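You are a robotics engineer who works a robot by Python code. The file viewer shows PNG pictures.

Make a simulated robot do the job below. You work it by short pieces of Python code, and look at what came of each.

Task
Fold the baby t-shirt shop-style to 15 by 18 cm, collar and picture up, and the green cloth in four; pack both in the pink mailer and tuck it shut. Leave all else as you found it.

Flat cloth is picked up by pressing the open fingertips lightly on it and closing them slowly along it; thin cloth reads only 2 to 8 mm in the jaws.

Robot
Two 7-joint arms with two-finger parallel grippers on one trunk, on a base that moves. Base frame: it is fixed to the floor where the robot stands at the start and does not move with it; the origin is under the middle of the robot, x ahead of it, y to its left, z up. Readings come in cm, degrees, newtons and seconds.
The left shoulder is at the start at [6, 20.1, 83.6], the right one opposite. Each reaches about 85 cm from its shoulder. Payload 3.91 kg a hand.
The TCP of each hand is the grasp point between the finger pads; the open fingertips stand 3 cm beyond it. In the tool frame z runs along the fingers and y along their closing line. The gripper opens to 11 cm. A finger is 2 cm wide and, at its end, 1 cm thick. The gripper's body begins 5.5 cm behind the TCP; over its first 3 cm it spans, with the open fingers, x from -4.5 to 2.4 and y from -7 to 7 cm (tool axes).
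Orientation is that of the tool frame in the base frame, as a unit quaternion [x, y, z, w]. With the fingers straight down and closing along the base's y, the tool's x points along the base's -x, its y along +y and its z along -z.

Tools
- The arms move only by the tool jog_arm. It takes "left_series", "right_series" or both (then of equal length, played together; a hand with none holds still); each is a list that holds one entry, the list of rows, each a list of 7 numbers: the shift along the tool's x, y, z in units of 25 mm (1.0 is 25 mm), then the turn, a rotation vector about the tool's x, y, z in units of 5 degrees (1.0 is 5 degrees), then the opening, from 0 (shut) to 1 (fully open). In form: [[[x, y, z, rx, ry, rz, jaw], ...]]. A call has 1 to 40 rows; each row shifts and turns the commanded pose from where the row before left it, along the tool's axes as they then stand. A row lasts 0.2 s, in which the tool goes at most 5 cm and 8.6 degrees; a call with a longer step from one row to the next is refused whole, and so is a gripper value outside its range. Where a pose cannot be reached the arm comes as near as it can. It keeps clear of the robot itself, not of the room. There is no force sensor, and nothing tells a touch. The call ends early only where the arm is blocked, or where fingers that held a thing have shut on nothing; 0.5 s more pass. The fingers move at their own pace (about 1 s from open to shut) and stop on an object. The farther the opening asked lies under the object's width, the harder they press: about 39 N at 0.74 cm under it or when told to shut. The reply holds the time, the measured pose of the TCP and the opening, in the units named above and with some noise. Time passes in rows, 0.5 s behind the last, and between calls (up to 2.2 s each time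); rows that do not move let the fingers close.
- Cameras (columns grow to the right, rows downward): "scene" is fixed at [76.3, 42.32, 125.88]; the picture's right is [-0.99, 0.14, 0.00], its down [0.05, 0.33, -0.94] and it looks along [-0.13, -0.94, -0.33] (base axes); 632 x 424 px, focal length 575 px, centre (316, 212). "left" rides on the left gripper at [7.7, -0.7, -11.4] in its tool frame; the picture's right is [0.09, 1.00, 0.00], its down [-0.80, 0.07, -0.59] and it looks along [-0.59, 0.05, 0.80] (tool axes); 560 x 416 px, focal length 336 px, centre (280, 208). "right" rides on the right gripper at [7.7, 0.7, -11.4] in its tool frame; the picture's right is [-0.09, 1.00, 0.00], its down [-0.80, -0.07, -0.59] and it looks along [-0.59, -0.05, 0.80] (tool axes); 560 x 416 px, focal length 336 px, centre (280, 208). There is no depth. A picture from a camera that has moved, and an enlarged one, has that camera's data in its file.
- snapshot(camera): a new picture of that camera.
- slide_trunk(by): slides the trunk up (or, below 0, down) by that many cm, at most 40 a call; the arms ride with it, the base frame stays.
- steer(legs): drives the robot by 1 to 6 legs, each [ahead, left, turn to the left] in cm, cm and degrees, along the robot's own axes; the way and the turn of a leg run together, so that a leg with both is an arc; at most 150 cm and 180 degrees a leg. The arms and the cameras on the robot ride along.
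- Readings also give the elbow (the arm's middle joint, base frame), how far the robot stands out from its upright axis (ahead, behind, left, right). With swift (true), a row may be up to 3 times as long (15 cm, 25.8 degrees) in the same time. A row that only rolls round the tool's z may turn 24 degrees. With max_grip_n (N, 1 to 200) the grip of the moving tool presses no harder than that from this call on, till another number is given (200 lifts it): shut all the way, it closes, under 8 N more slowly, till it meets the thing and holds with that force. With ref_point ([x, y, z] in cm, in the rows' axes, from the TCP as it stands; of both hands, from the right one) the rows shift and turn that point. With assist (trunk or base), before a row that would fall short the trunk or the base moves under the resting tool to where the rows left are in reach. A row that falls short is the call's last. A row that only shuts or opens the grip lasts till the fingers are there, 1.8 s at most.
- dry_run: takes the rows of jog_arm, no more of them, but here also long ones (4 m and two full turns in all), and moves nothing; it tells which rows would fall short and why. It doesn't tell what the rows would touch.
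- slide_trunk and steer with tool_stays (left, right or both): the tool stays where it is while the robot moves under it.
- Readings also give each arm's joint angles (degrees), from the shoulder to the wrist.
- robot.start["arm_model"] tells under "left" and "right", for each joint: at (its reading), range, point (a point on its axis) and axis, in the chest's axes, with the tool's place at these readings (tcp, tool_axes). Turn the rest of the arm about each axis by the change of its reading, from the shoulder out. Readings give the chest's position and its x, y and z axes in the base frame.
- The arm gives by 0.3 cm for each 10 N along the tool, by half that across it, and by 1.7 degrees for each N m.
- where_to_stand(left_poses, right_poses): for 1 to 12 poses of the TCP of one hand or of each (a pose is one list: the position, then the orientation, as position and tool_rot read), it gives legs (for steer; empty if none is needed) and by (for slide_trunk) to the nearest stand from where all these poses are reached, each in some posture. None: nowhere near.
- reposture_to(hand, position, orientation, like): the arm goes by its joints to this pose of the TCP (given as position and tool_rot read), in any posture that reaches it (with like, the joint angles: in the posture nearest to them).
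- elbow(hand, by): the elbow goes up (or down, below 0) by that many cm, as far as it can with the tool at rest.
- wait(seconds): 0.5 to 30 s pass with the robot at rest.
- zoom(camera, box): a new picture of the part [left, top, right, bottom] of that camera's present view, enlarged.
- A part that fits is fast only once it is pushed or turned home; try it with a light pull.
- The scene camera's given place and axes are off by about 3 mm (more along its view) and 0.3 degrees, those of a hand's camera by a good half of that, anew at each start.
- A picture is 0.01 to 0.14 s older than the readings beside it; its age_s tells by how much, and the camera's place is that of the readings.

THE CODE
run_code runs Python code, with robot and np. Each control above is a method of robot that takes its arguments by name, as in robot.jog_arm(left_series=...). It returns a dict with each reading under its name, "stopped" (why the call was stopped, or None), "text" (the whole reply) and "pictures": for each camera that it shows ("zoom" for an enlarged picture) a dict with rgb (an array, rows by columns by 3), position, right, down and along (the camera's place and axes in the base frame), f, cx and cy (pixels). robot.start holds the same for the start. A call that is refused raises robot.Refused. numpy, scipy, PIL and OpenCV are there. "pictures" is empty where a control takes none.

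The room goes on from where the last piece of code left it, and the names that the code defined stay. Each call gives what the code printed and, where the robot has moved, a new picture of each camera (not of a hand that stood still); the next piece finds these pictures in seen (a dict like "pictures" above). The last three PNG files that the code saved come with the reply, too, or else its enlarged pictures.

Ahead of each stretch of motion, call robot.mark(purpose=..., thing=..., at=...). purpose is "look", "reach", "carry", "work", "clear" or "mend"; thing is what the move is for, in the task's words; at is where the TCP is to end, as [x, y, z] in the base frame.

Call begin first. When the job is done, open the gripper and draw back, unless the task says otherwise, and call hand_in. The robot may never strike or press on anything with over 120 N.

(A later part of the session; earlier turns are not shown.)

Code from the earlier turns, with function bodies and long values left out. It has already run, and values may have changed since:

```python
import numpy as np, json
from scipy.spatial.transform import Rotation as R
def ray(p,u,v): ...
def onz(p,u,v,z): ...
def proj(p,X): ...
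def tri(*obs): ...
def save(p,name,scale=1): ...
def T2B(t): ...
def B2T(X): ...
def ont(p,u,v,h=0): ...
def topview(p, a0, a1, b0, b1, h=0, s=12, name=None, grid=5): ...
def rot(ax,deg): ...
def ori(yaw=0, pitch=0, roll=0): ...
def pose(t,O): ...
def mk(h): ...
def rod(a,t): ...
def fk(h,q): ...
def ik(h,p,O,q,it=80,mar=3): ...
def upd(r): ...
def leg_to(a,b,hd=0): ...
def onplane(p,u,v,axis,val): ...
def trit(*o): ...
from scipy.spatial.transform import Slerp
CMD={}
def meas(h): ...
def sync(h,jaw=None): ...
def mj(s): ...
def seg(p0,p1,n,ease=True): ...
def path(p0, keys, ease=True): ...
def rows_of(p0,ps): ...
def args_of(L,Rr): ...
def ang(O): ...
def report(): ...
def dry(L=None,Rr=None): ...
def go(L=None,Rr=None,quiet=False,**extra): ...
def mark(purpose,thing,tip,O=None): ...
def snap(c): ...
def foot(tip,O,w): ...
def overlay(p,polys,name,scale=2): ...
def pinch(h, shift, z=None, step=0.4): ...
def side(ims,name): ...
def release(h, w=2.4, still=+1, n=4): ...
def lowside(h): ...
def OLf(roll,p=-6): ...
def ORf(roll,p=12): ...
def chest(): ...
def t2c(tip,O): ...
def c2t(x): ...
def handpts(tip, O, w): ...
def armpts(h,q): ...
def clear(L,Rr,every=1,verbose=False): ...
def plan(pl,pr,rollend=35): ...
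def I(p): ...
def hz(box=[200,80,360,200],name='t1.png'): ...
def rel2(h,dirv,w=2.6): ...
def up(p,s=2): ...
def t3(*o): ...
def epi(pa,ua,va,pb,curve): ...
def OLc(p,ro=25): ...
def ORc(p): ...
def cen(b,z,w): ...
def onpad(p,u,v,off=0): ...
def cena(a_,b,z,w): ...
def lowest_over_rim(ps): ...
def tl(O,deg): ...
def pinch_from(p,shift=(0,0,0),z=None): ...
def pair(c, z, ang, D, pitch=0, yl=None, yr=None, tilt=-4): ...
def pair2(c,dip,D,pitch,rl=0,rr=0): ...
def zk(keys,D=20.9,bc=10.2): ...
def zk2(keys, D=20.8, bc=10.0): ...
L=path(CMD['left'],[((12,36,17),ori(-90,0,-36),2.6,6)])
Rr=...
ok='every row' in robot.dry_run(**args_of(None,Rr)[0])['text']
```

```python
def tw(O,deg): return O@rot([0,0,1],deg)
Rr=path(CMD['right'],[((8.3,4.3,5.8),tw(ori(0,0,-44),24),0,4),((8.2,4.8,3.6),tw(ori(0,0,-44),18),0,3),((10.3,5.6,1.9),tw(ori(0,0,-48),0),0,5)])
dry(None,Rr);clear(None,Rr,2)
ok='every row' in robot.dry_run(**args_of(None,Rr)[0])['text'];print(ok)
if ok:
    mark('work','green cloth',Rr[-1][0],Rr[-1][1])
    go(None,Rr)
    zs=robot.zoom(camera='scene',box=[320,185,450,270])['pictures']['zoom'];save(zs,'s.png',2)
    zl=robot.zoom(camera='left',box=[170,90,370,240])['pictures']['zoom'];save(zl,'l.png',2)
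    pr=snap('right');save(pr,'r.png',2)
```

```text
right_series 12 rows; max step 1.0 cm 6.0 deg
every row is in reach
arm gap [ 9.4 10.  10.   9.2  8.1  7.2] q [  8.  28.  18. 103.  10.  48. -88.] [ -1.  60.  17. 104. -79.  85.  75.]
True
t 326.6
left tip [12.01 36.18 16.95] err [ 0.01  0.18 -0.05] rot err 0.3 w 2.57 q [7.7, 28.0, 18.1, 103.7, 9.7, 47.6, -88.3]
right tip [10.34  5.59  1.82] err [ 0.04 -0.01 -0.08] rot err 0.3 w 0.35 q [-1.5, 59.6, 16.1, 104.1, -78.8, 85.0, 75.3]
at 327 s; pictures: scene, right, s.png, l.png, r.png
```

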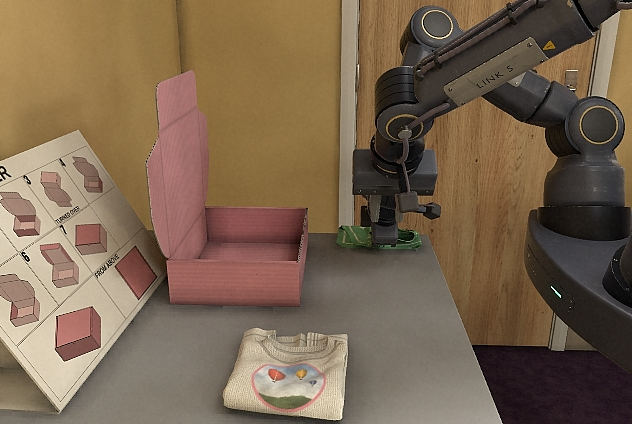

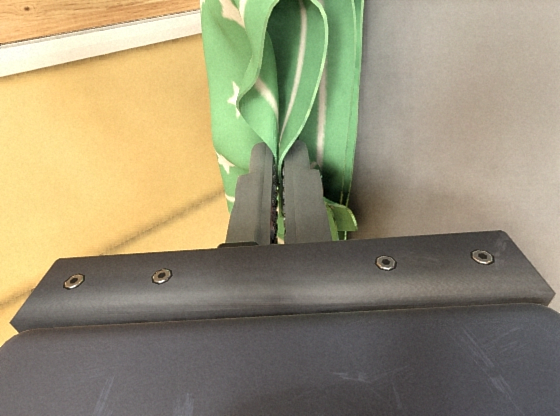

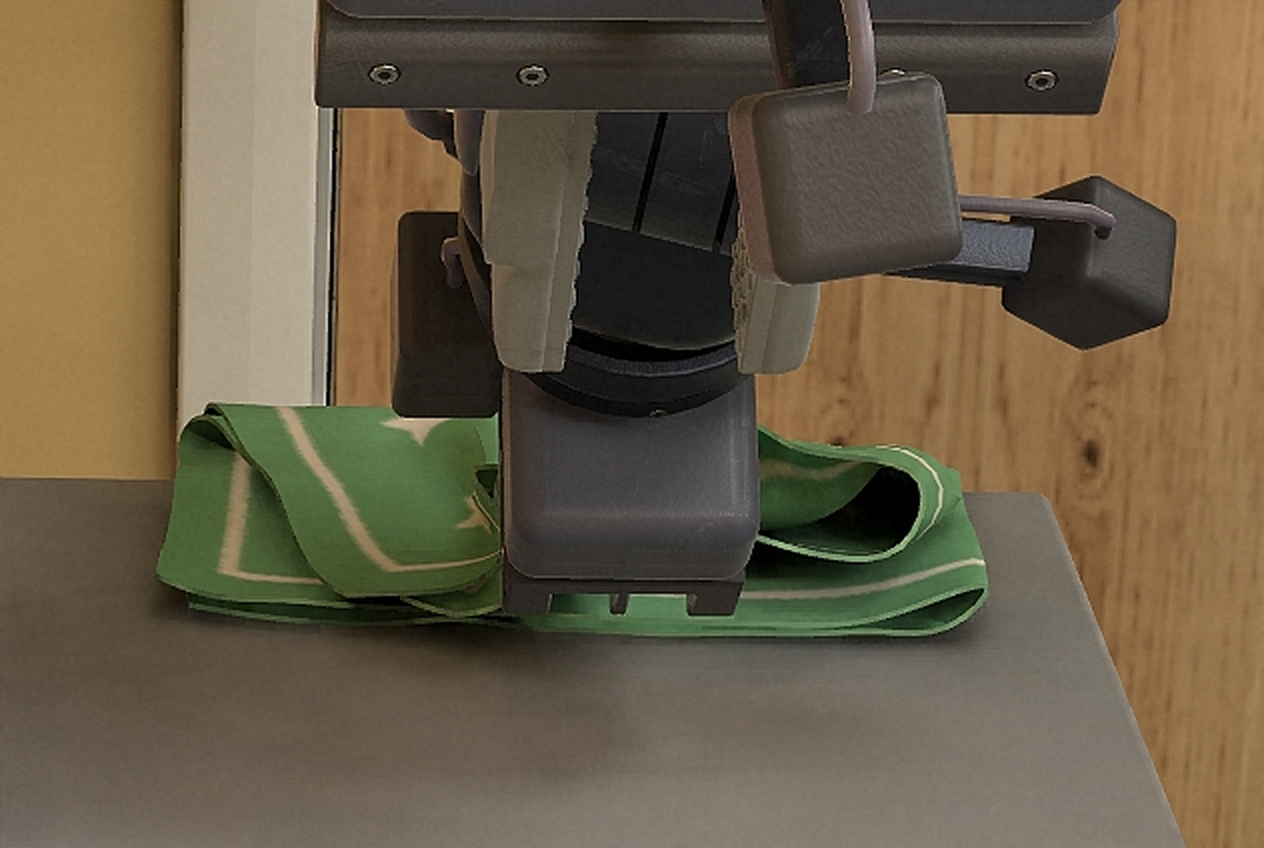

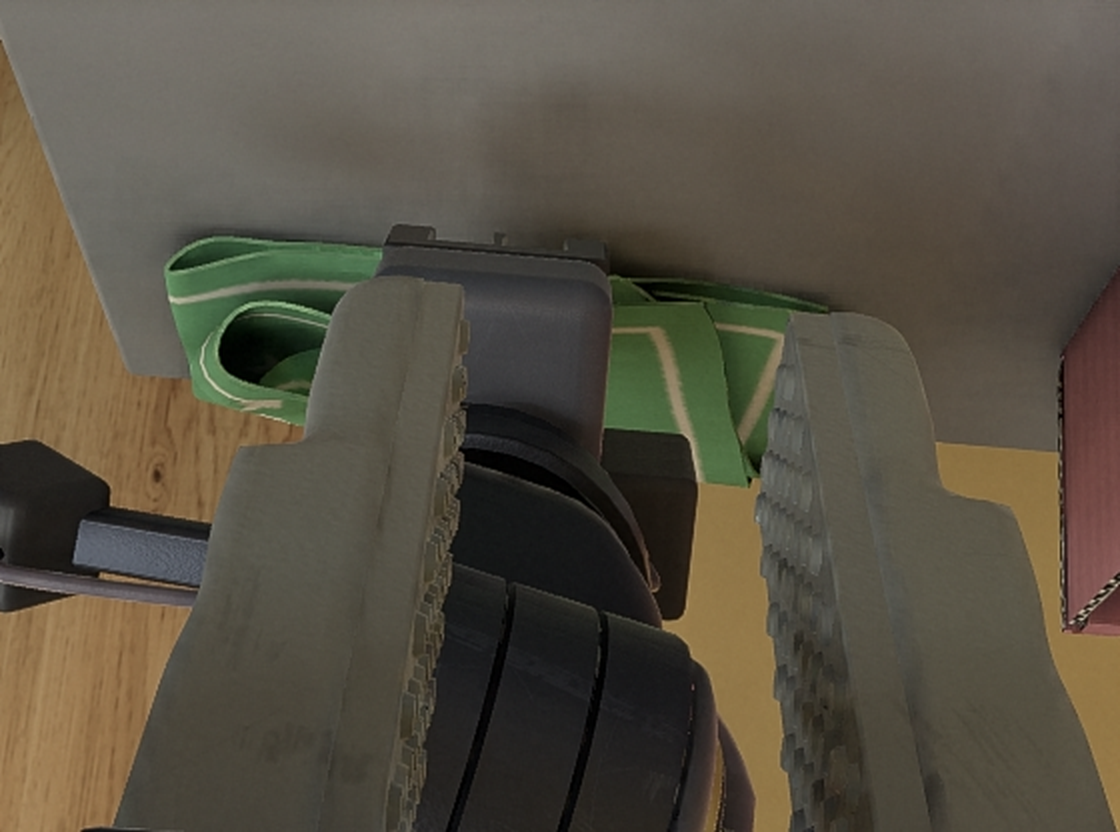

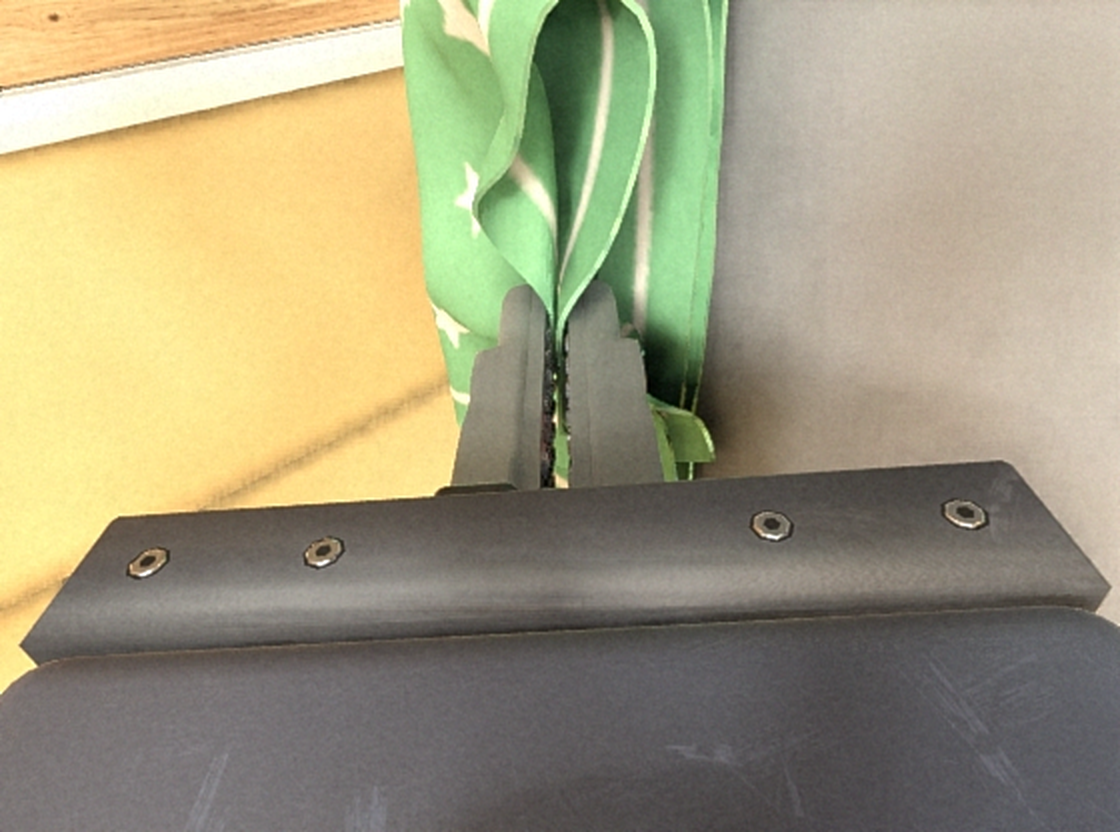

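```python
Rr=rel2('right',(0.2,0.7,0.8))
Rr+=path(Rr[-1],[((10.8,9.0,5.2),ori(0,0,-44),2.6,3),((12.5,7,10),ori(0,0,-12),3,6)])
L=path(CMD['left'],[((4,48,20),ori(-90,0,-22),2.6,10)])
dry(L,Rr);clear(L,Rr,2)
ok='every row' in robot.dry_run(**args_of(L,Rr)[0])['text'];print(ok)
if ok:
    mark('clear','green cloth',Rr[-1][0],Rr[-1][1])
    go(L,Rr)
    zs=robot.zoom(camera='scene',box=[320,185,450,270])['pictures']['zoom'];save(zs,'s.png',2)
    pr=snap('right');save(pr,'r.png',2);topview(pr,-3,25,-8,14,0.6,28,'t1.png',5)
```

```text
left_series 14 rows; max step 2.1 cm 1.4 deg
right_series 14 rows; max step 1.7 cm 5.3 deg
every row is in reach
arm gap [ 7.2  9.2 12.2 14.5 18.7 23.1 28. ] q [ 12.   7.  13. 114.   0.  59. -90.] [ 20.  36.  35. 104. -57.  67.  45.]
True
t 330.5
left tip [ 4.   48.   20.01] err [-0.    0.    0.01] rot err 0.1 w 2.57 q [12.6, 7.2, 13.0, 114.0, 0.4, 59.0, -90.1]
right tip [12.55  7.01  9.91] err [ 0.05  0.01 -0.09] rot err 0.3 w 2.92 q [20.2, 36.4, 35.2, 104.3, -58.0, 67.7, 45.4]
at 331 s; pictures: scene, right, left, s.png, r.png, t1.png
```

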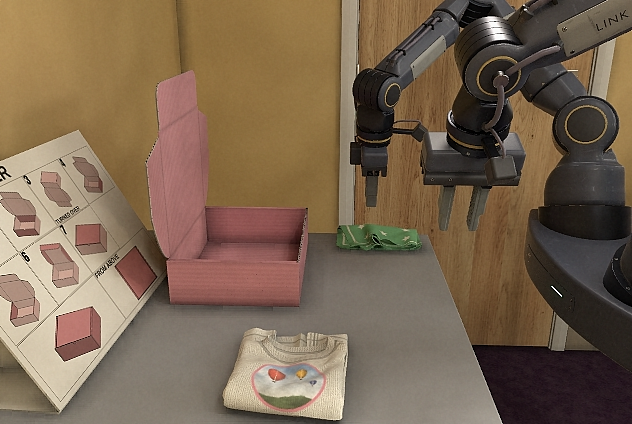

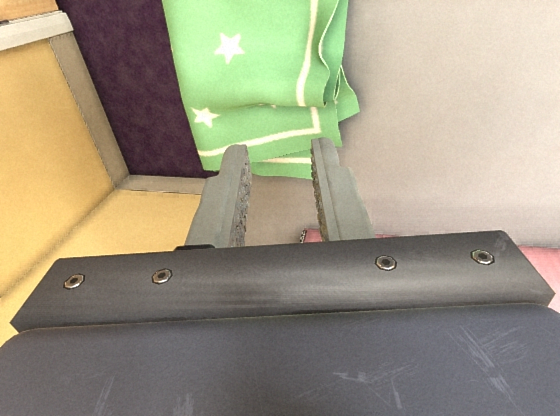

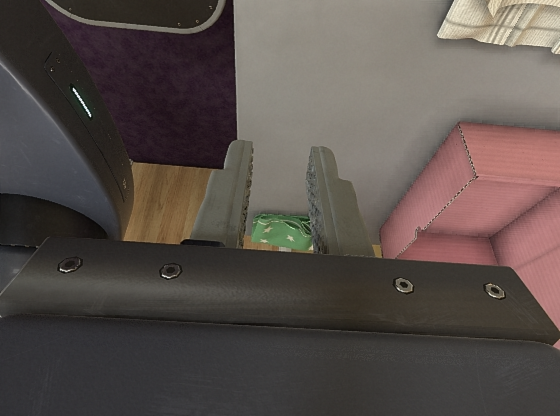

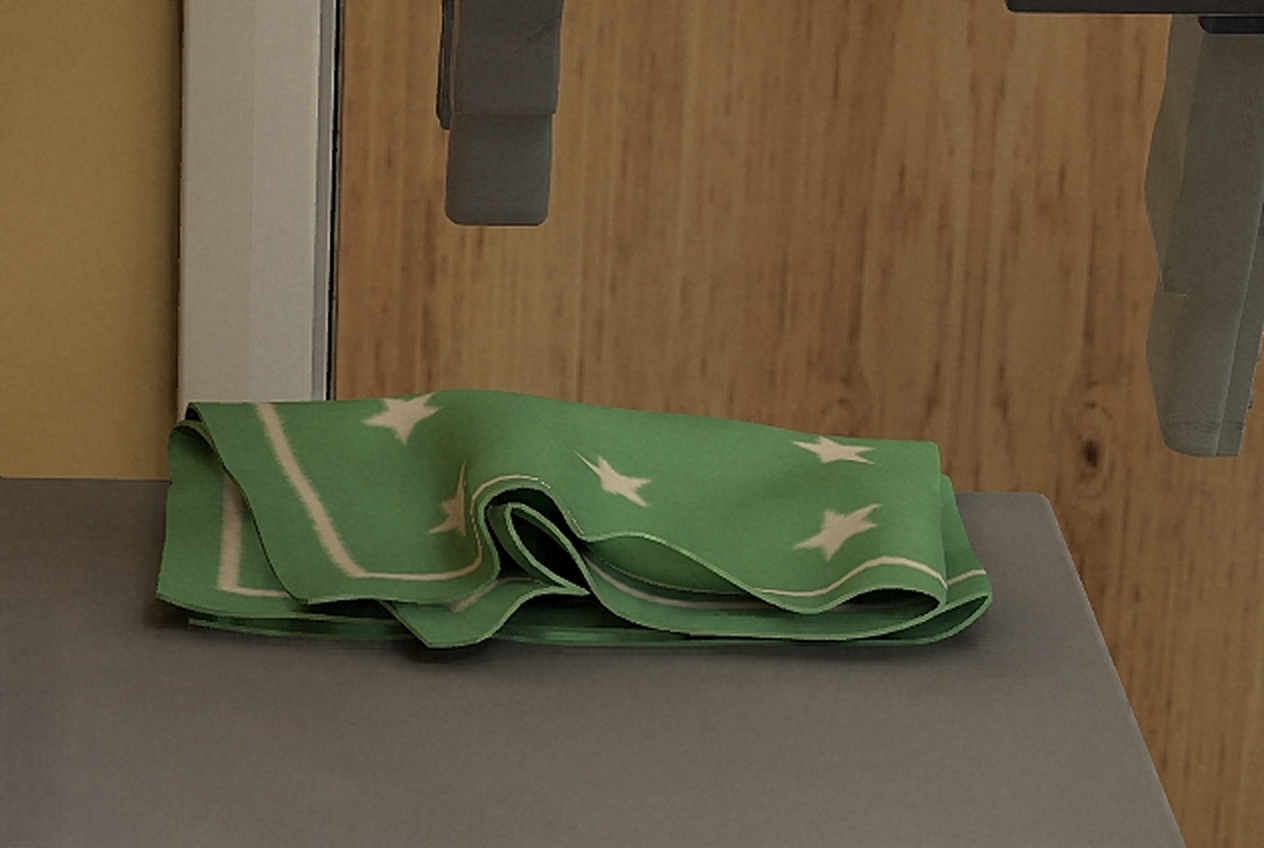

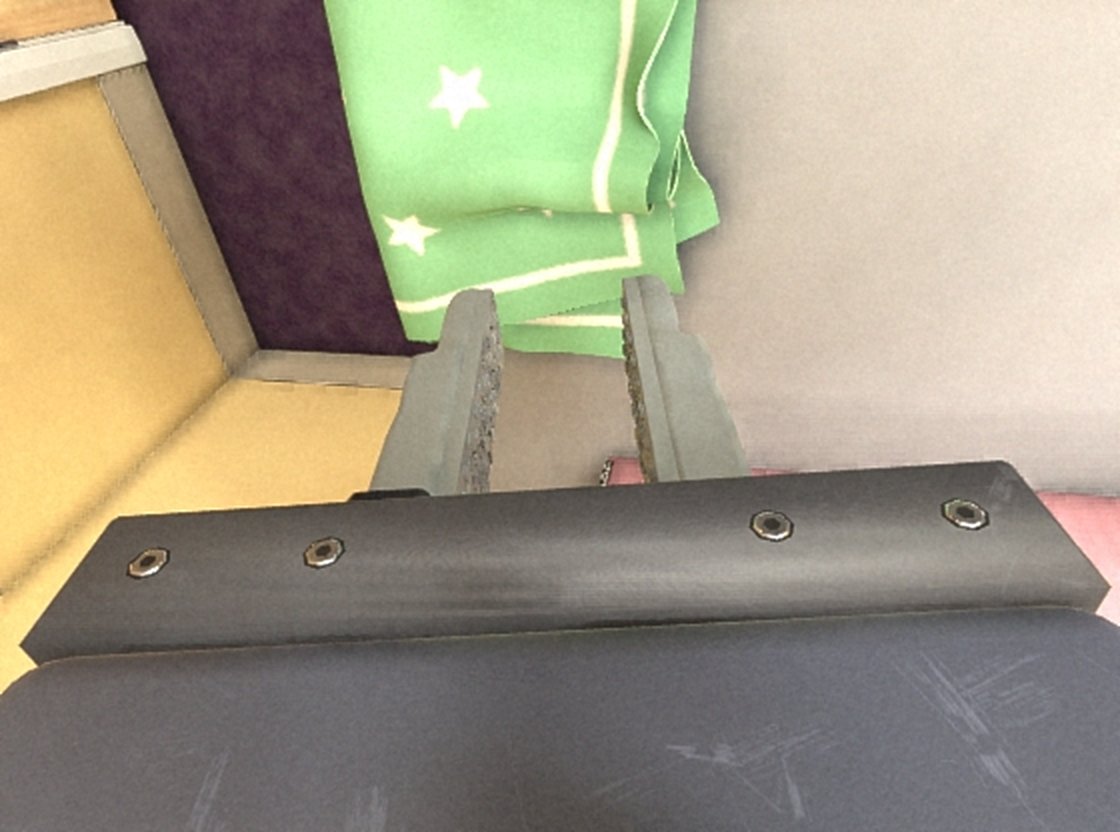

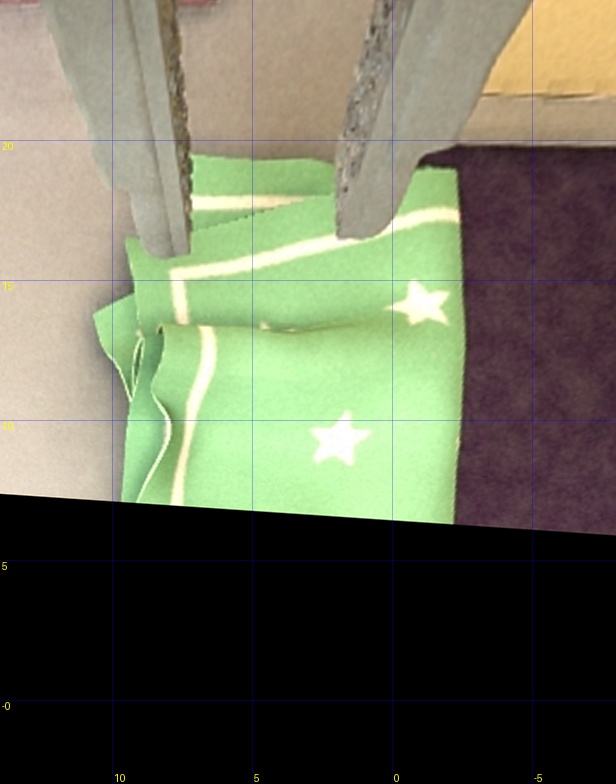

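```python
Rr=path(CMD['right'],[((13.3,11.2,3.2),ori(0,0,3),2.0,5)])
mark('mend','green cloth',(13.3,11.2,0))
go(None,Rr)
pr2=snap('right');zr=robot.zoom(camera='right',box=[150,0,400,190])['pictures']['zoom'];save(zr,'r.png',2)
topview(pr2,8,22,2,16,0.3,50,'t1.png',1)
```

```text
t 332.2
left tip [ 4.   48.   20.01] err [-0.    0.    0.01] rot err 0.1 w 2.57 q [12.6, 7.2, 13.0, 114.0, 0.4, 59.0, -90.1]
right tip [13.38 11.22  3.13] err [ 0.08  0.02 -0.07] rot err 0.1 w 1.91 q [25.9, 45.1, 35.7, 103.8, -55.5, 53.4, 42.3]
at 332 s; pictures: scene, right, r.png, t1.png
```

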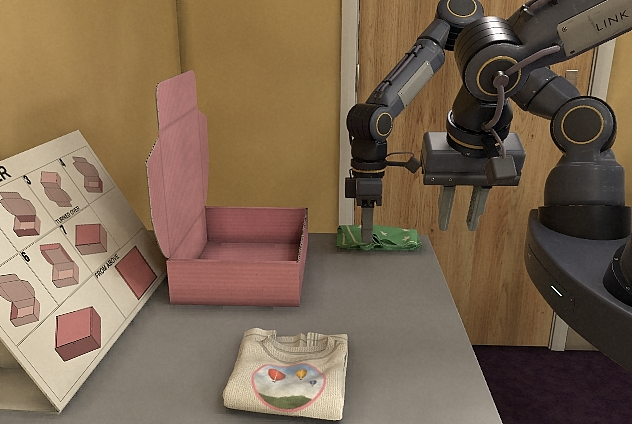

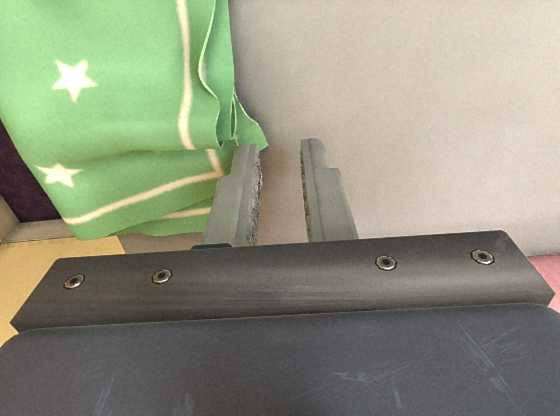

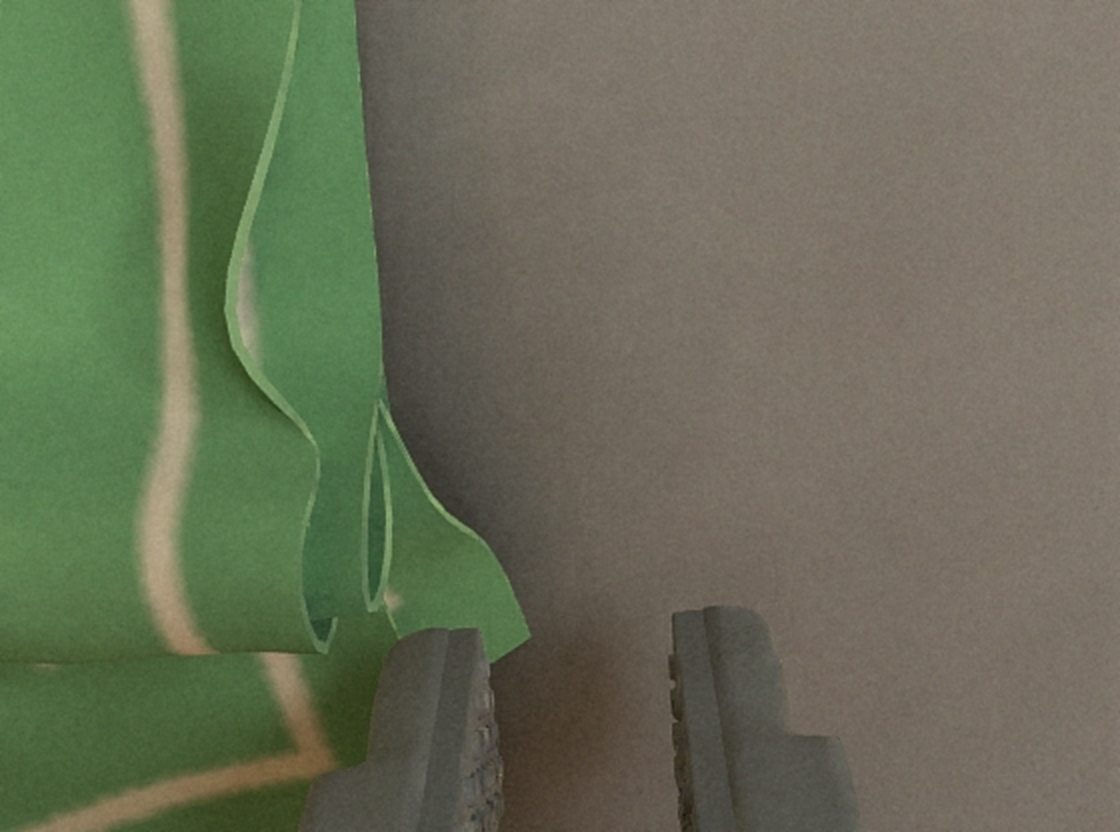

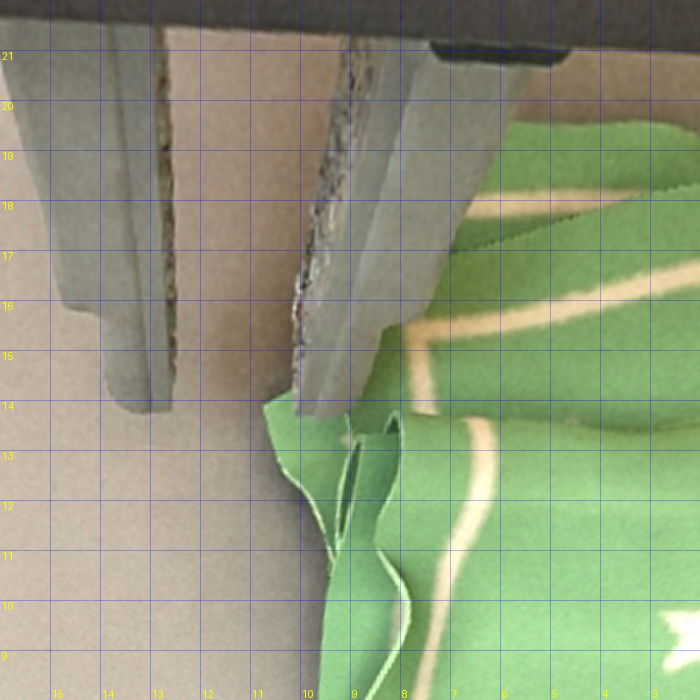

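```python
O3=ori(0,0,3)
Rr=path(CMD['right'],[((13.35,11.4,0.9),O3,2.0,2),((13.35,11.4,0.0),O3,2.0,3)])
Rr+=[Rr[-1]]
Rr+=path(Rr[-1],[((16,11.4,0.0),O3,2.0,4),((18.5,11.1,0.0),O3,2.0,4)])
go(None,Rr)
pr2=snap('right');save(pr2,'r.png',2)
zs=robot.zoom(camera='scene',box=[320,185,450,270])['pictures']['zoom'];save(zs,'s.png',2)
```

```text
t 335.3
left tip [ 3.94 48.03 19.99] err [-0.06  0.03 -0.01] rot err 0.1 w 2.57 q [12.6, 7.2, 13.0, 113.9, 0.4, 59.1, -90.0]
right tip [18.5  11.13  0.31] err [0.   0.03 0.31] rot err 0.4 w 1.91 q [23.5, 53.9, 33.7, 91.4, -56.7, 56.2, 38.4]
at 335 s; pictures: scene, right, r.png, s.png
```

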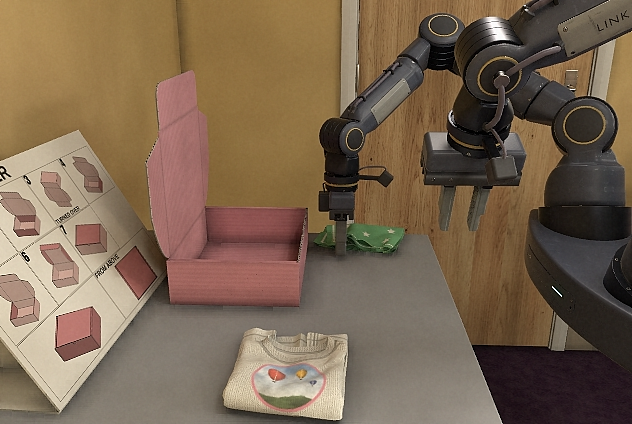

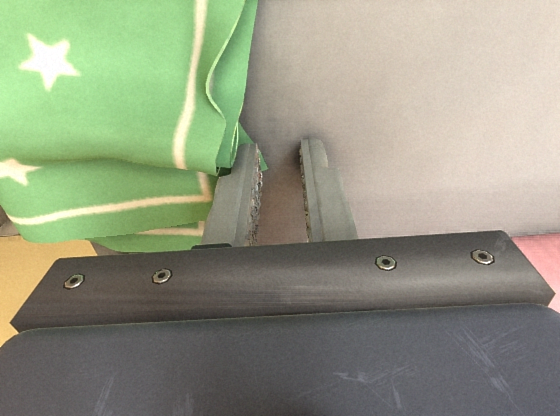

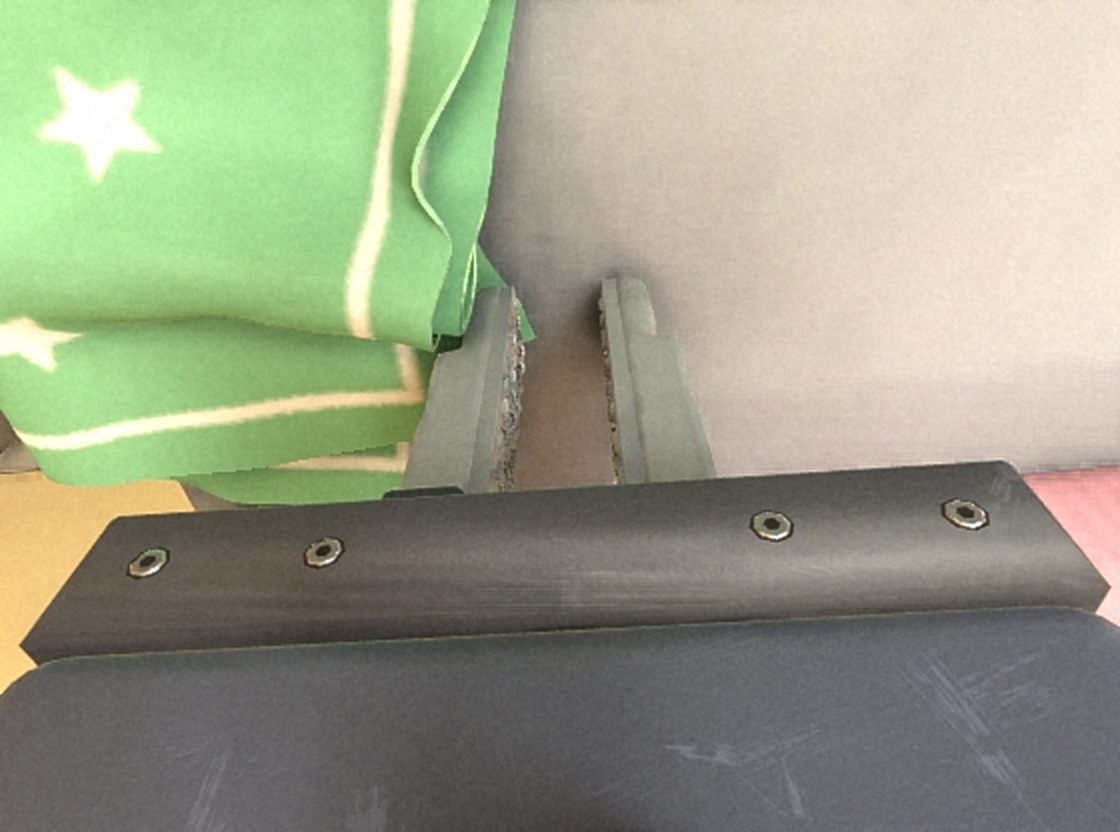

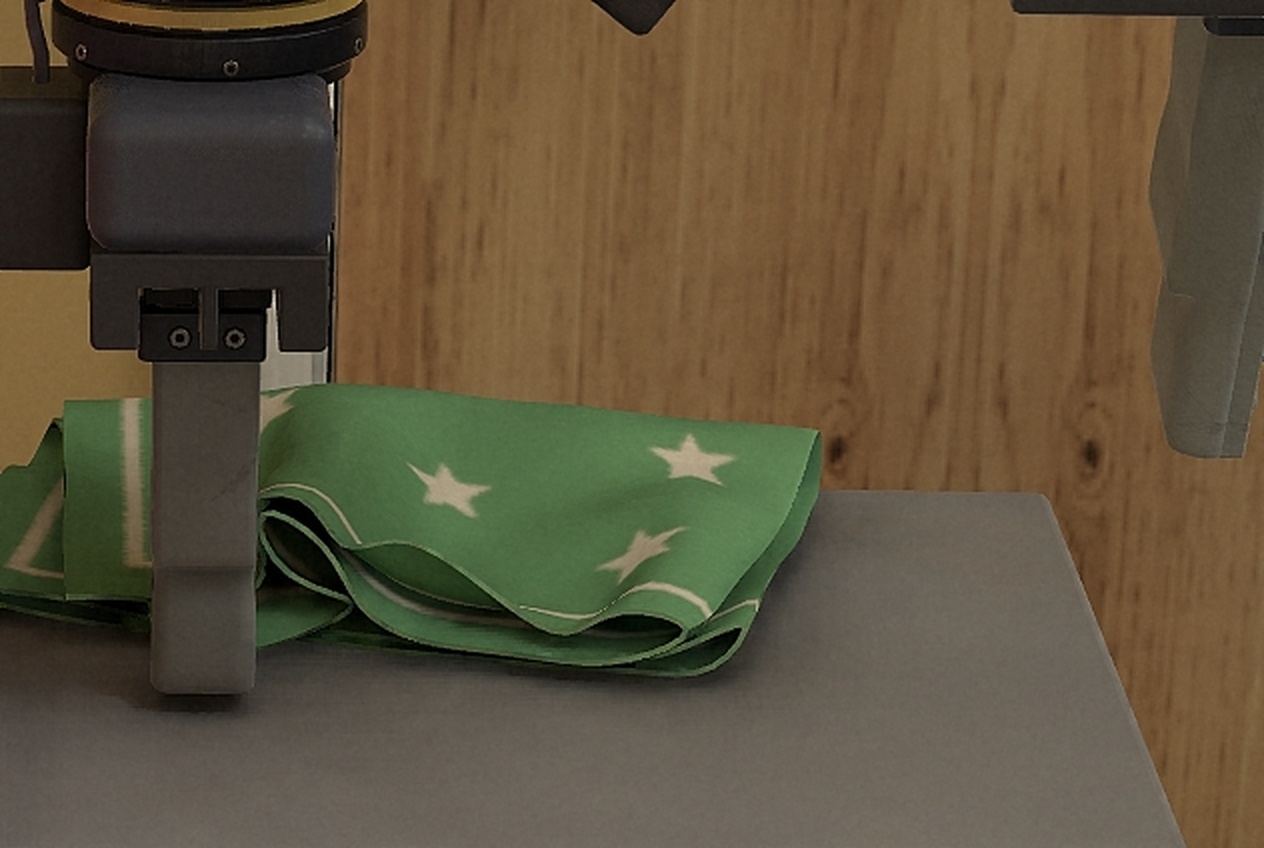

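```python
Rr=path(CMD['right'],[((18.4,11.4,3.2),ori(8,0,2),2.6,3),((15.6,10.0,4.2),ori(95,0,0),4.8,7)])
print(max(np.degrees(R.from_matrix(a[1].T@b[1]).magnitude()) for a,b in zip(Rr,Rr[1:])))
Rr=path(CMD['right'],[((18.4,11.4,3.2),ori(10,0,2),2.6,3),((15.6,10.0,4.2),ori(95,0,0),4.8,11)])
ok='every row' in robot.dry_run(**args_of(None,Rr)[0])['text'];print(ok)
if ok:
    mark('mend','green cloth',(15.6,10,0))
    go(None,Rr)
    pr2=snap('right');save(pr2,'r.png',2);topview(pr2,3,27,-6,16,0.4,36,'t1.png',1)
    zs=robot.zoom(camera='scene',box=[300,185,430,270])['pictures']['zoom'];save(zs,'s.png',2)
```

```text
12.431198558714312
True
t 338.5
left tip [ 3.98 47.99 19.97] err [-0.02 -0.01 -0.03] rot err 0.1 w 2.57 q [12.6, 7.1, 13.0, 114.0, 0.4, 59.1, -90.1]
right tip [15.66  9.99  4.12] err [ 0.06 -0.01 -0.08] rot err 0.3 w 4.6 q [33.2, 52.1, 49.9, 98.8, -66.2, 66.6, -49.1]
at 338 s; pictures: scene, right, r.png, t1.png, s.png
```

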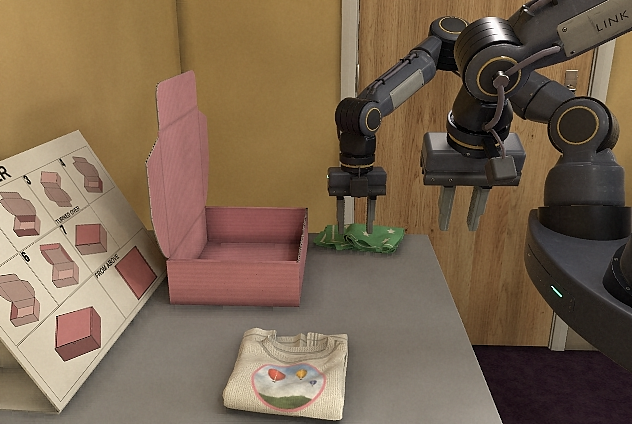

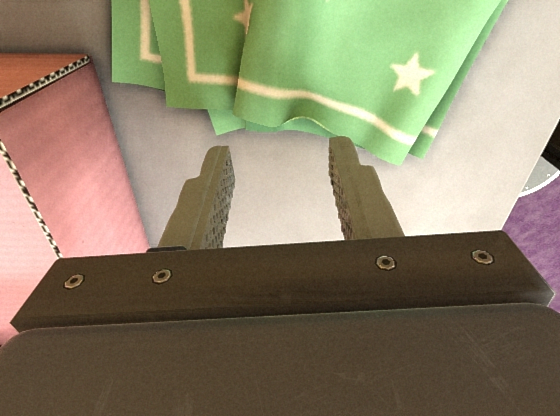

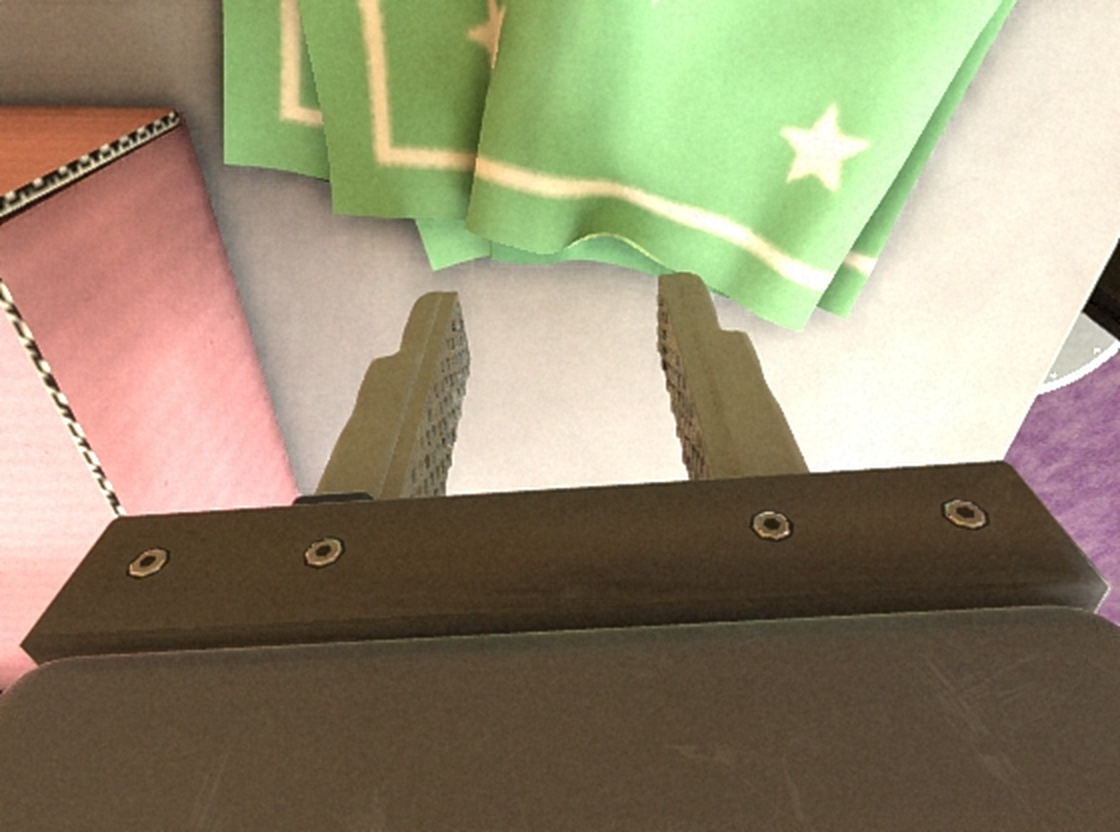

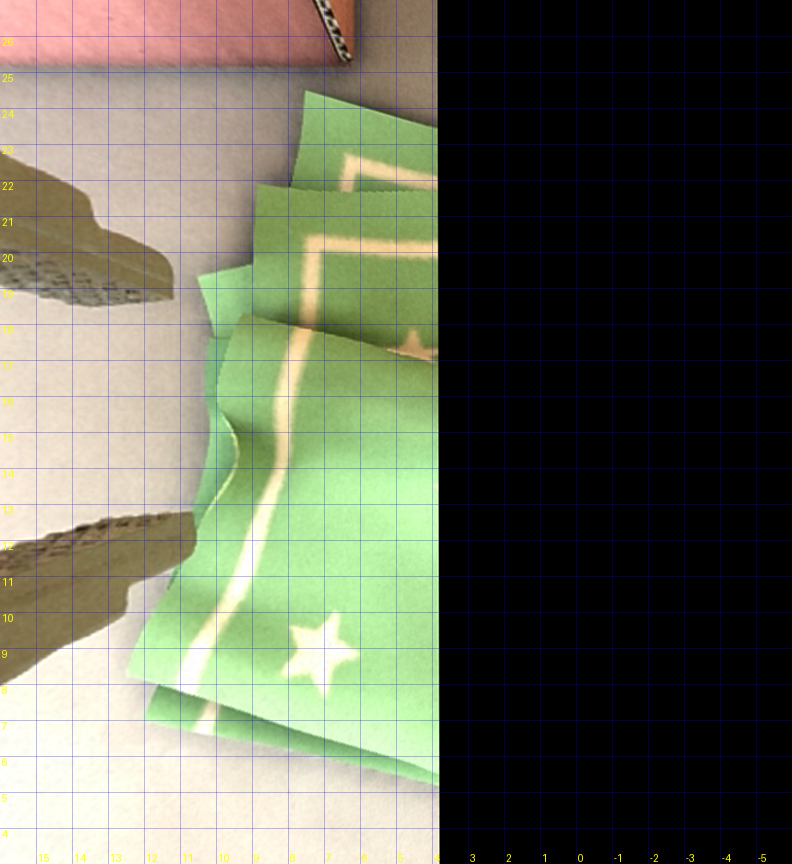

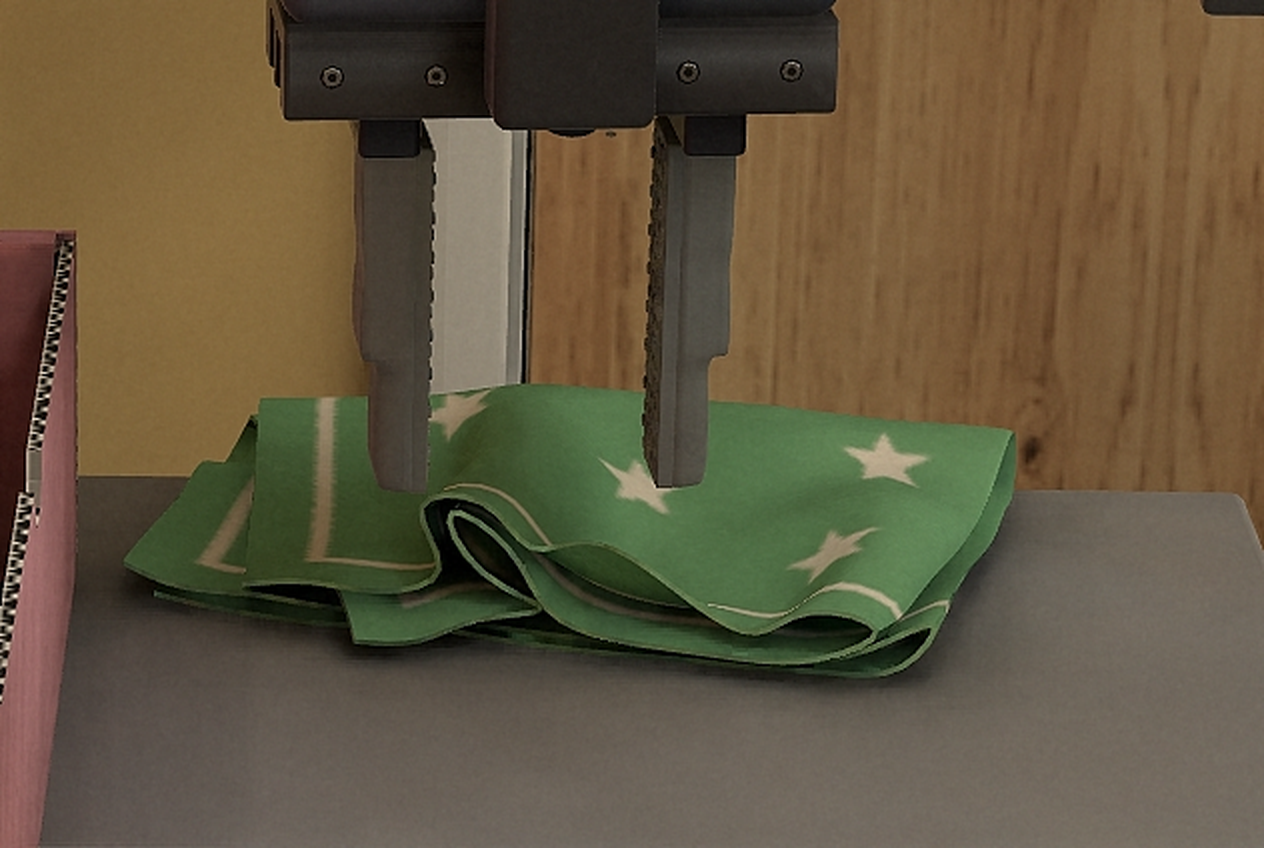

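```python
def spread(n,f,zc,dz):
    n=np.array(n,float);f=np.array(f,float);d=f-n;w=np.linalg.norm(d);yaw=90+np.degrees(np.arctan2(d[1],d[0]))
    O=ori(yaw,-np.degrees(np.arctan2(dz,w+1)),0);return (np.r_[(n+f)/2,zc],O,w)
s0=spread((13.0,9.6),(18.25,10.25),-0.08,0.28);s1=spread((12.3,9.6),(22.8,9.4),-0.08,0.28)
for s in(s0,s1):print([np.round(s[0]+s[1]@np.array([0,k*(s[2]/2+.5),0]),2) for k in(-1,1)],s[2])
Rr=path(CMD['right'],[(s0[0]+[0,0,1.4],s0[1],s0[2]+.1,2),(s0[0],s0[1],s0[2]+.1,3)])
Rr+=[Rr[-1]]
Rr+=[(s0[0]+(s1[0]-s0[0])*max(0,(k-0.5)/10.5),Slerp([0,1],R.from_matrix([s0[1],s1[1]]))(max(0,(k-0.5)/10.5)).as_matrix(),s0[2]+.1+(s1[2]-s0[2])*min(1,k/10)) for k in range(1,12)]
print(lowest_over_rim(Rr[-2:]))
go(None,Rr)
pr2=snap('right');save(pr2,'r.png',2)
zs=robot.zoom(camera='scene',box=[300,185,430,270])['pictures']['zoom'];save(zs,'s.png',2)
```

```text
[array([18.74, 10.31, -0.22]), array([12.51,  9.54,  0.06])] 5.2900850654786264
[array([23.3 ,  9.39, -0.22]), array([11.8 ,  9.61,  0.06])] 10.501904589168577
[0.4 0.4]
t 342.3
left tip [ 3.94 48.02 19.99] err [-0.06  0.02 -0.01] rot err 0.1 w 2.57 q [12.6, 7.2, 13.0, 113.9, 0.4, 59.1, -90.0]
right tip [17.63  9.56  0.29] err [0.08 0.06 0.37] rot err 0.5 w 10.57 q [31.1, 58.3, 45.7, 92.2, -68.0, 66.1, -45.8]
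at 342 s; pictures: scene, right, r.png, s.png
```

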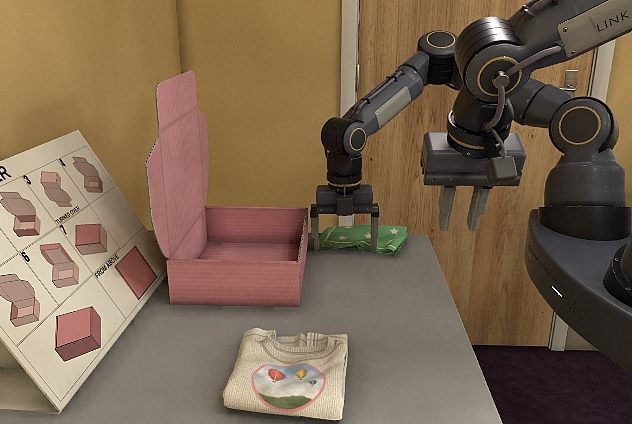

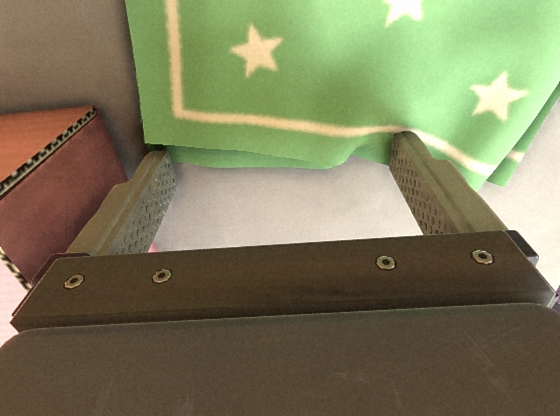

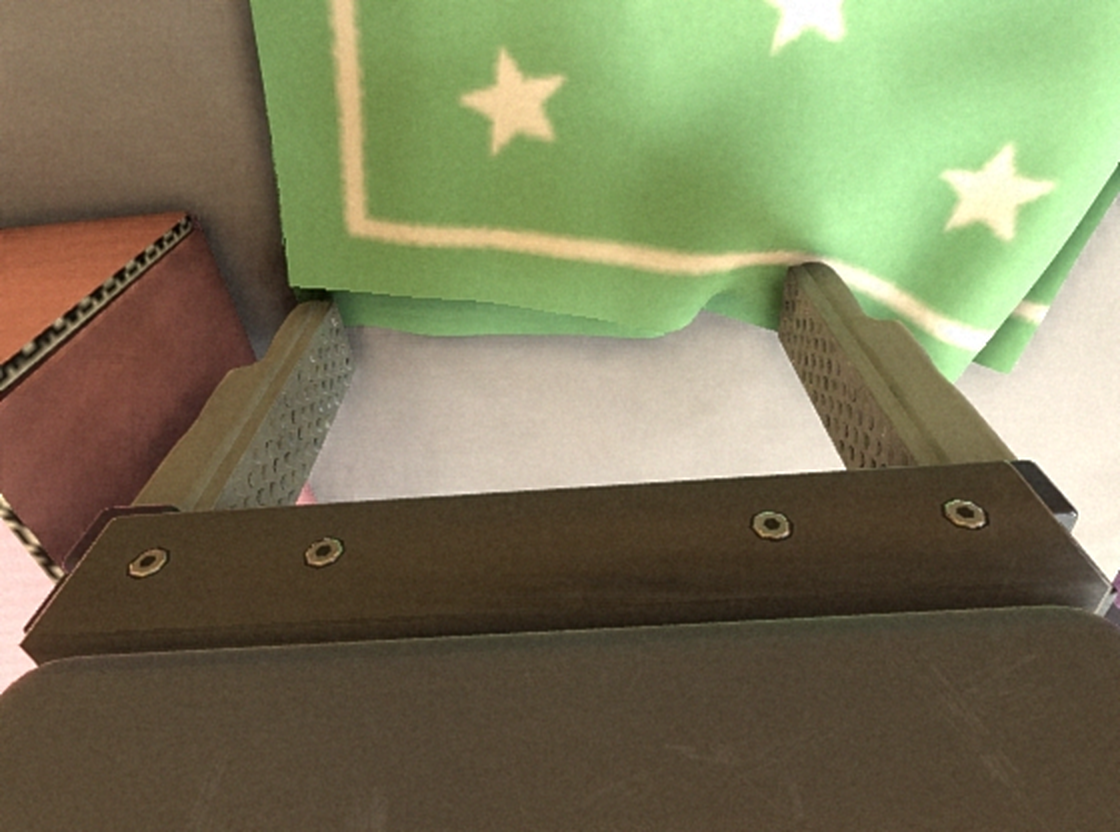

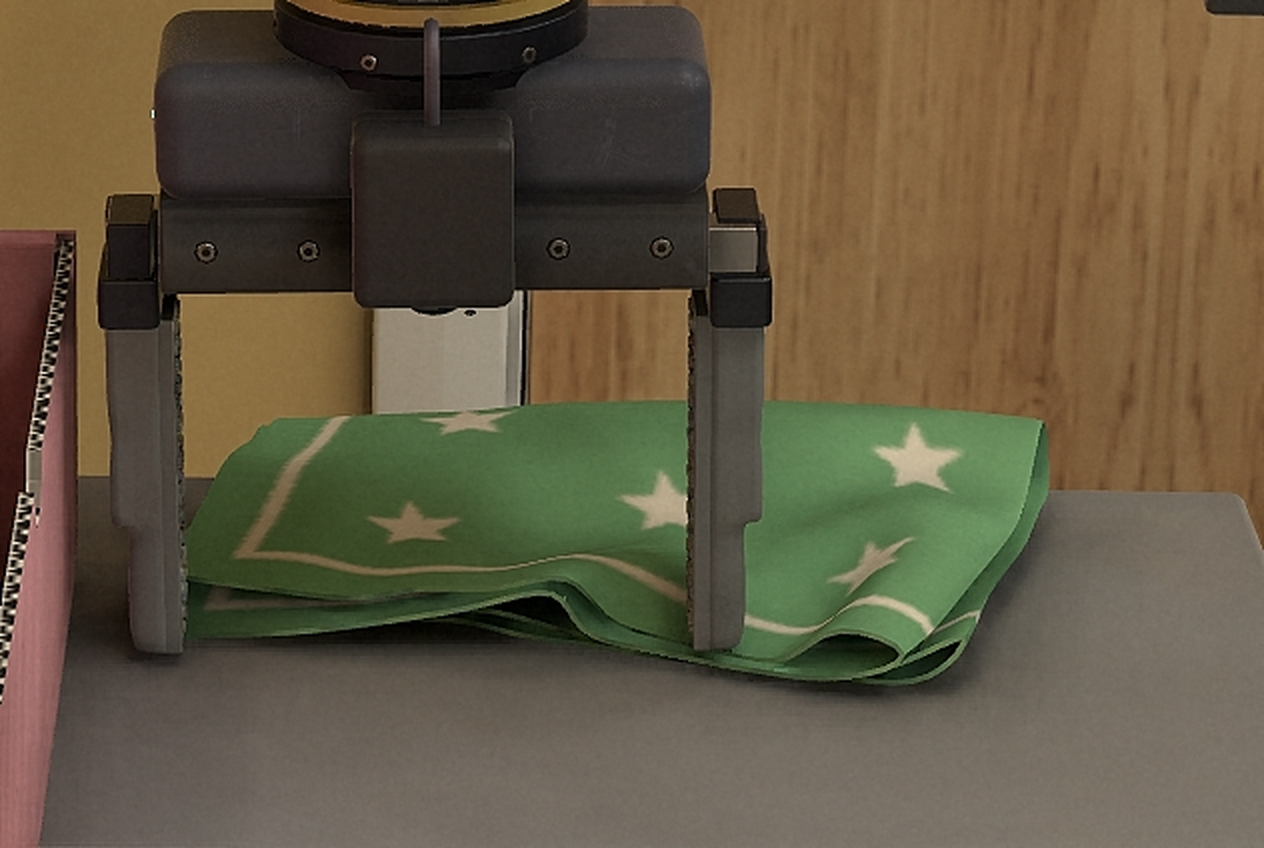

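```python
t0,O_,w_=CMD['right']
O1=rot([0,0,1],13)@O_
Rr=path(CMD['right'],[((14.2,7.9,-0.05),O1,w_,8)])
Rr+=path(Rr[-1],[((14.2,7.9,5.0),O1,w_-0.6,3)])
ok='every row' in robot.dry_run(**args_of(None,Rr)[0])['text'];print(ok)
if ok:
    mark('work','green cloth',(14.2,7.9,0))
    go(None,Rr)
    pr2=snap('right');save(pr2,'r.png',2);topview(pr2,0,27,-6,16,0.6,32,'t1.png',1)
    zs=robot.zoom(camera='scene',box=[300,185,430,270])['pictures']['zoom'];save(zs,'s.png',2)
```

```text
True
t 345.0
left tip [ 3.97 47.99 19.99] err [-0.03 -0.01 -0.01] rot err 0.1 w 2.57 q [12.6, 7.1, 13.0, 114.0, 0.4, 59.1, -90.1]
right tip [14.23  7.86  4.98] err [ 0.03 -0.04 -0.02] rot err 0.3 w 9.75 q [36.7, 49.9, 51.5, 100.2, -64.6, 68.5, -58.3]
at 345 s; pictures: scene, right, r.png, t1.png, s.png
```

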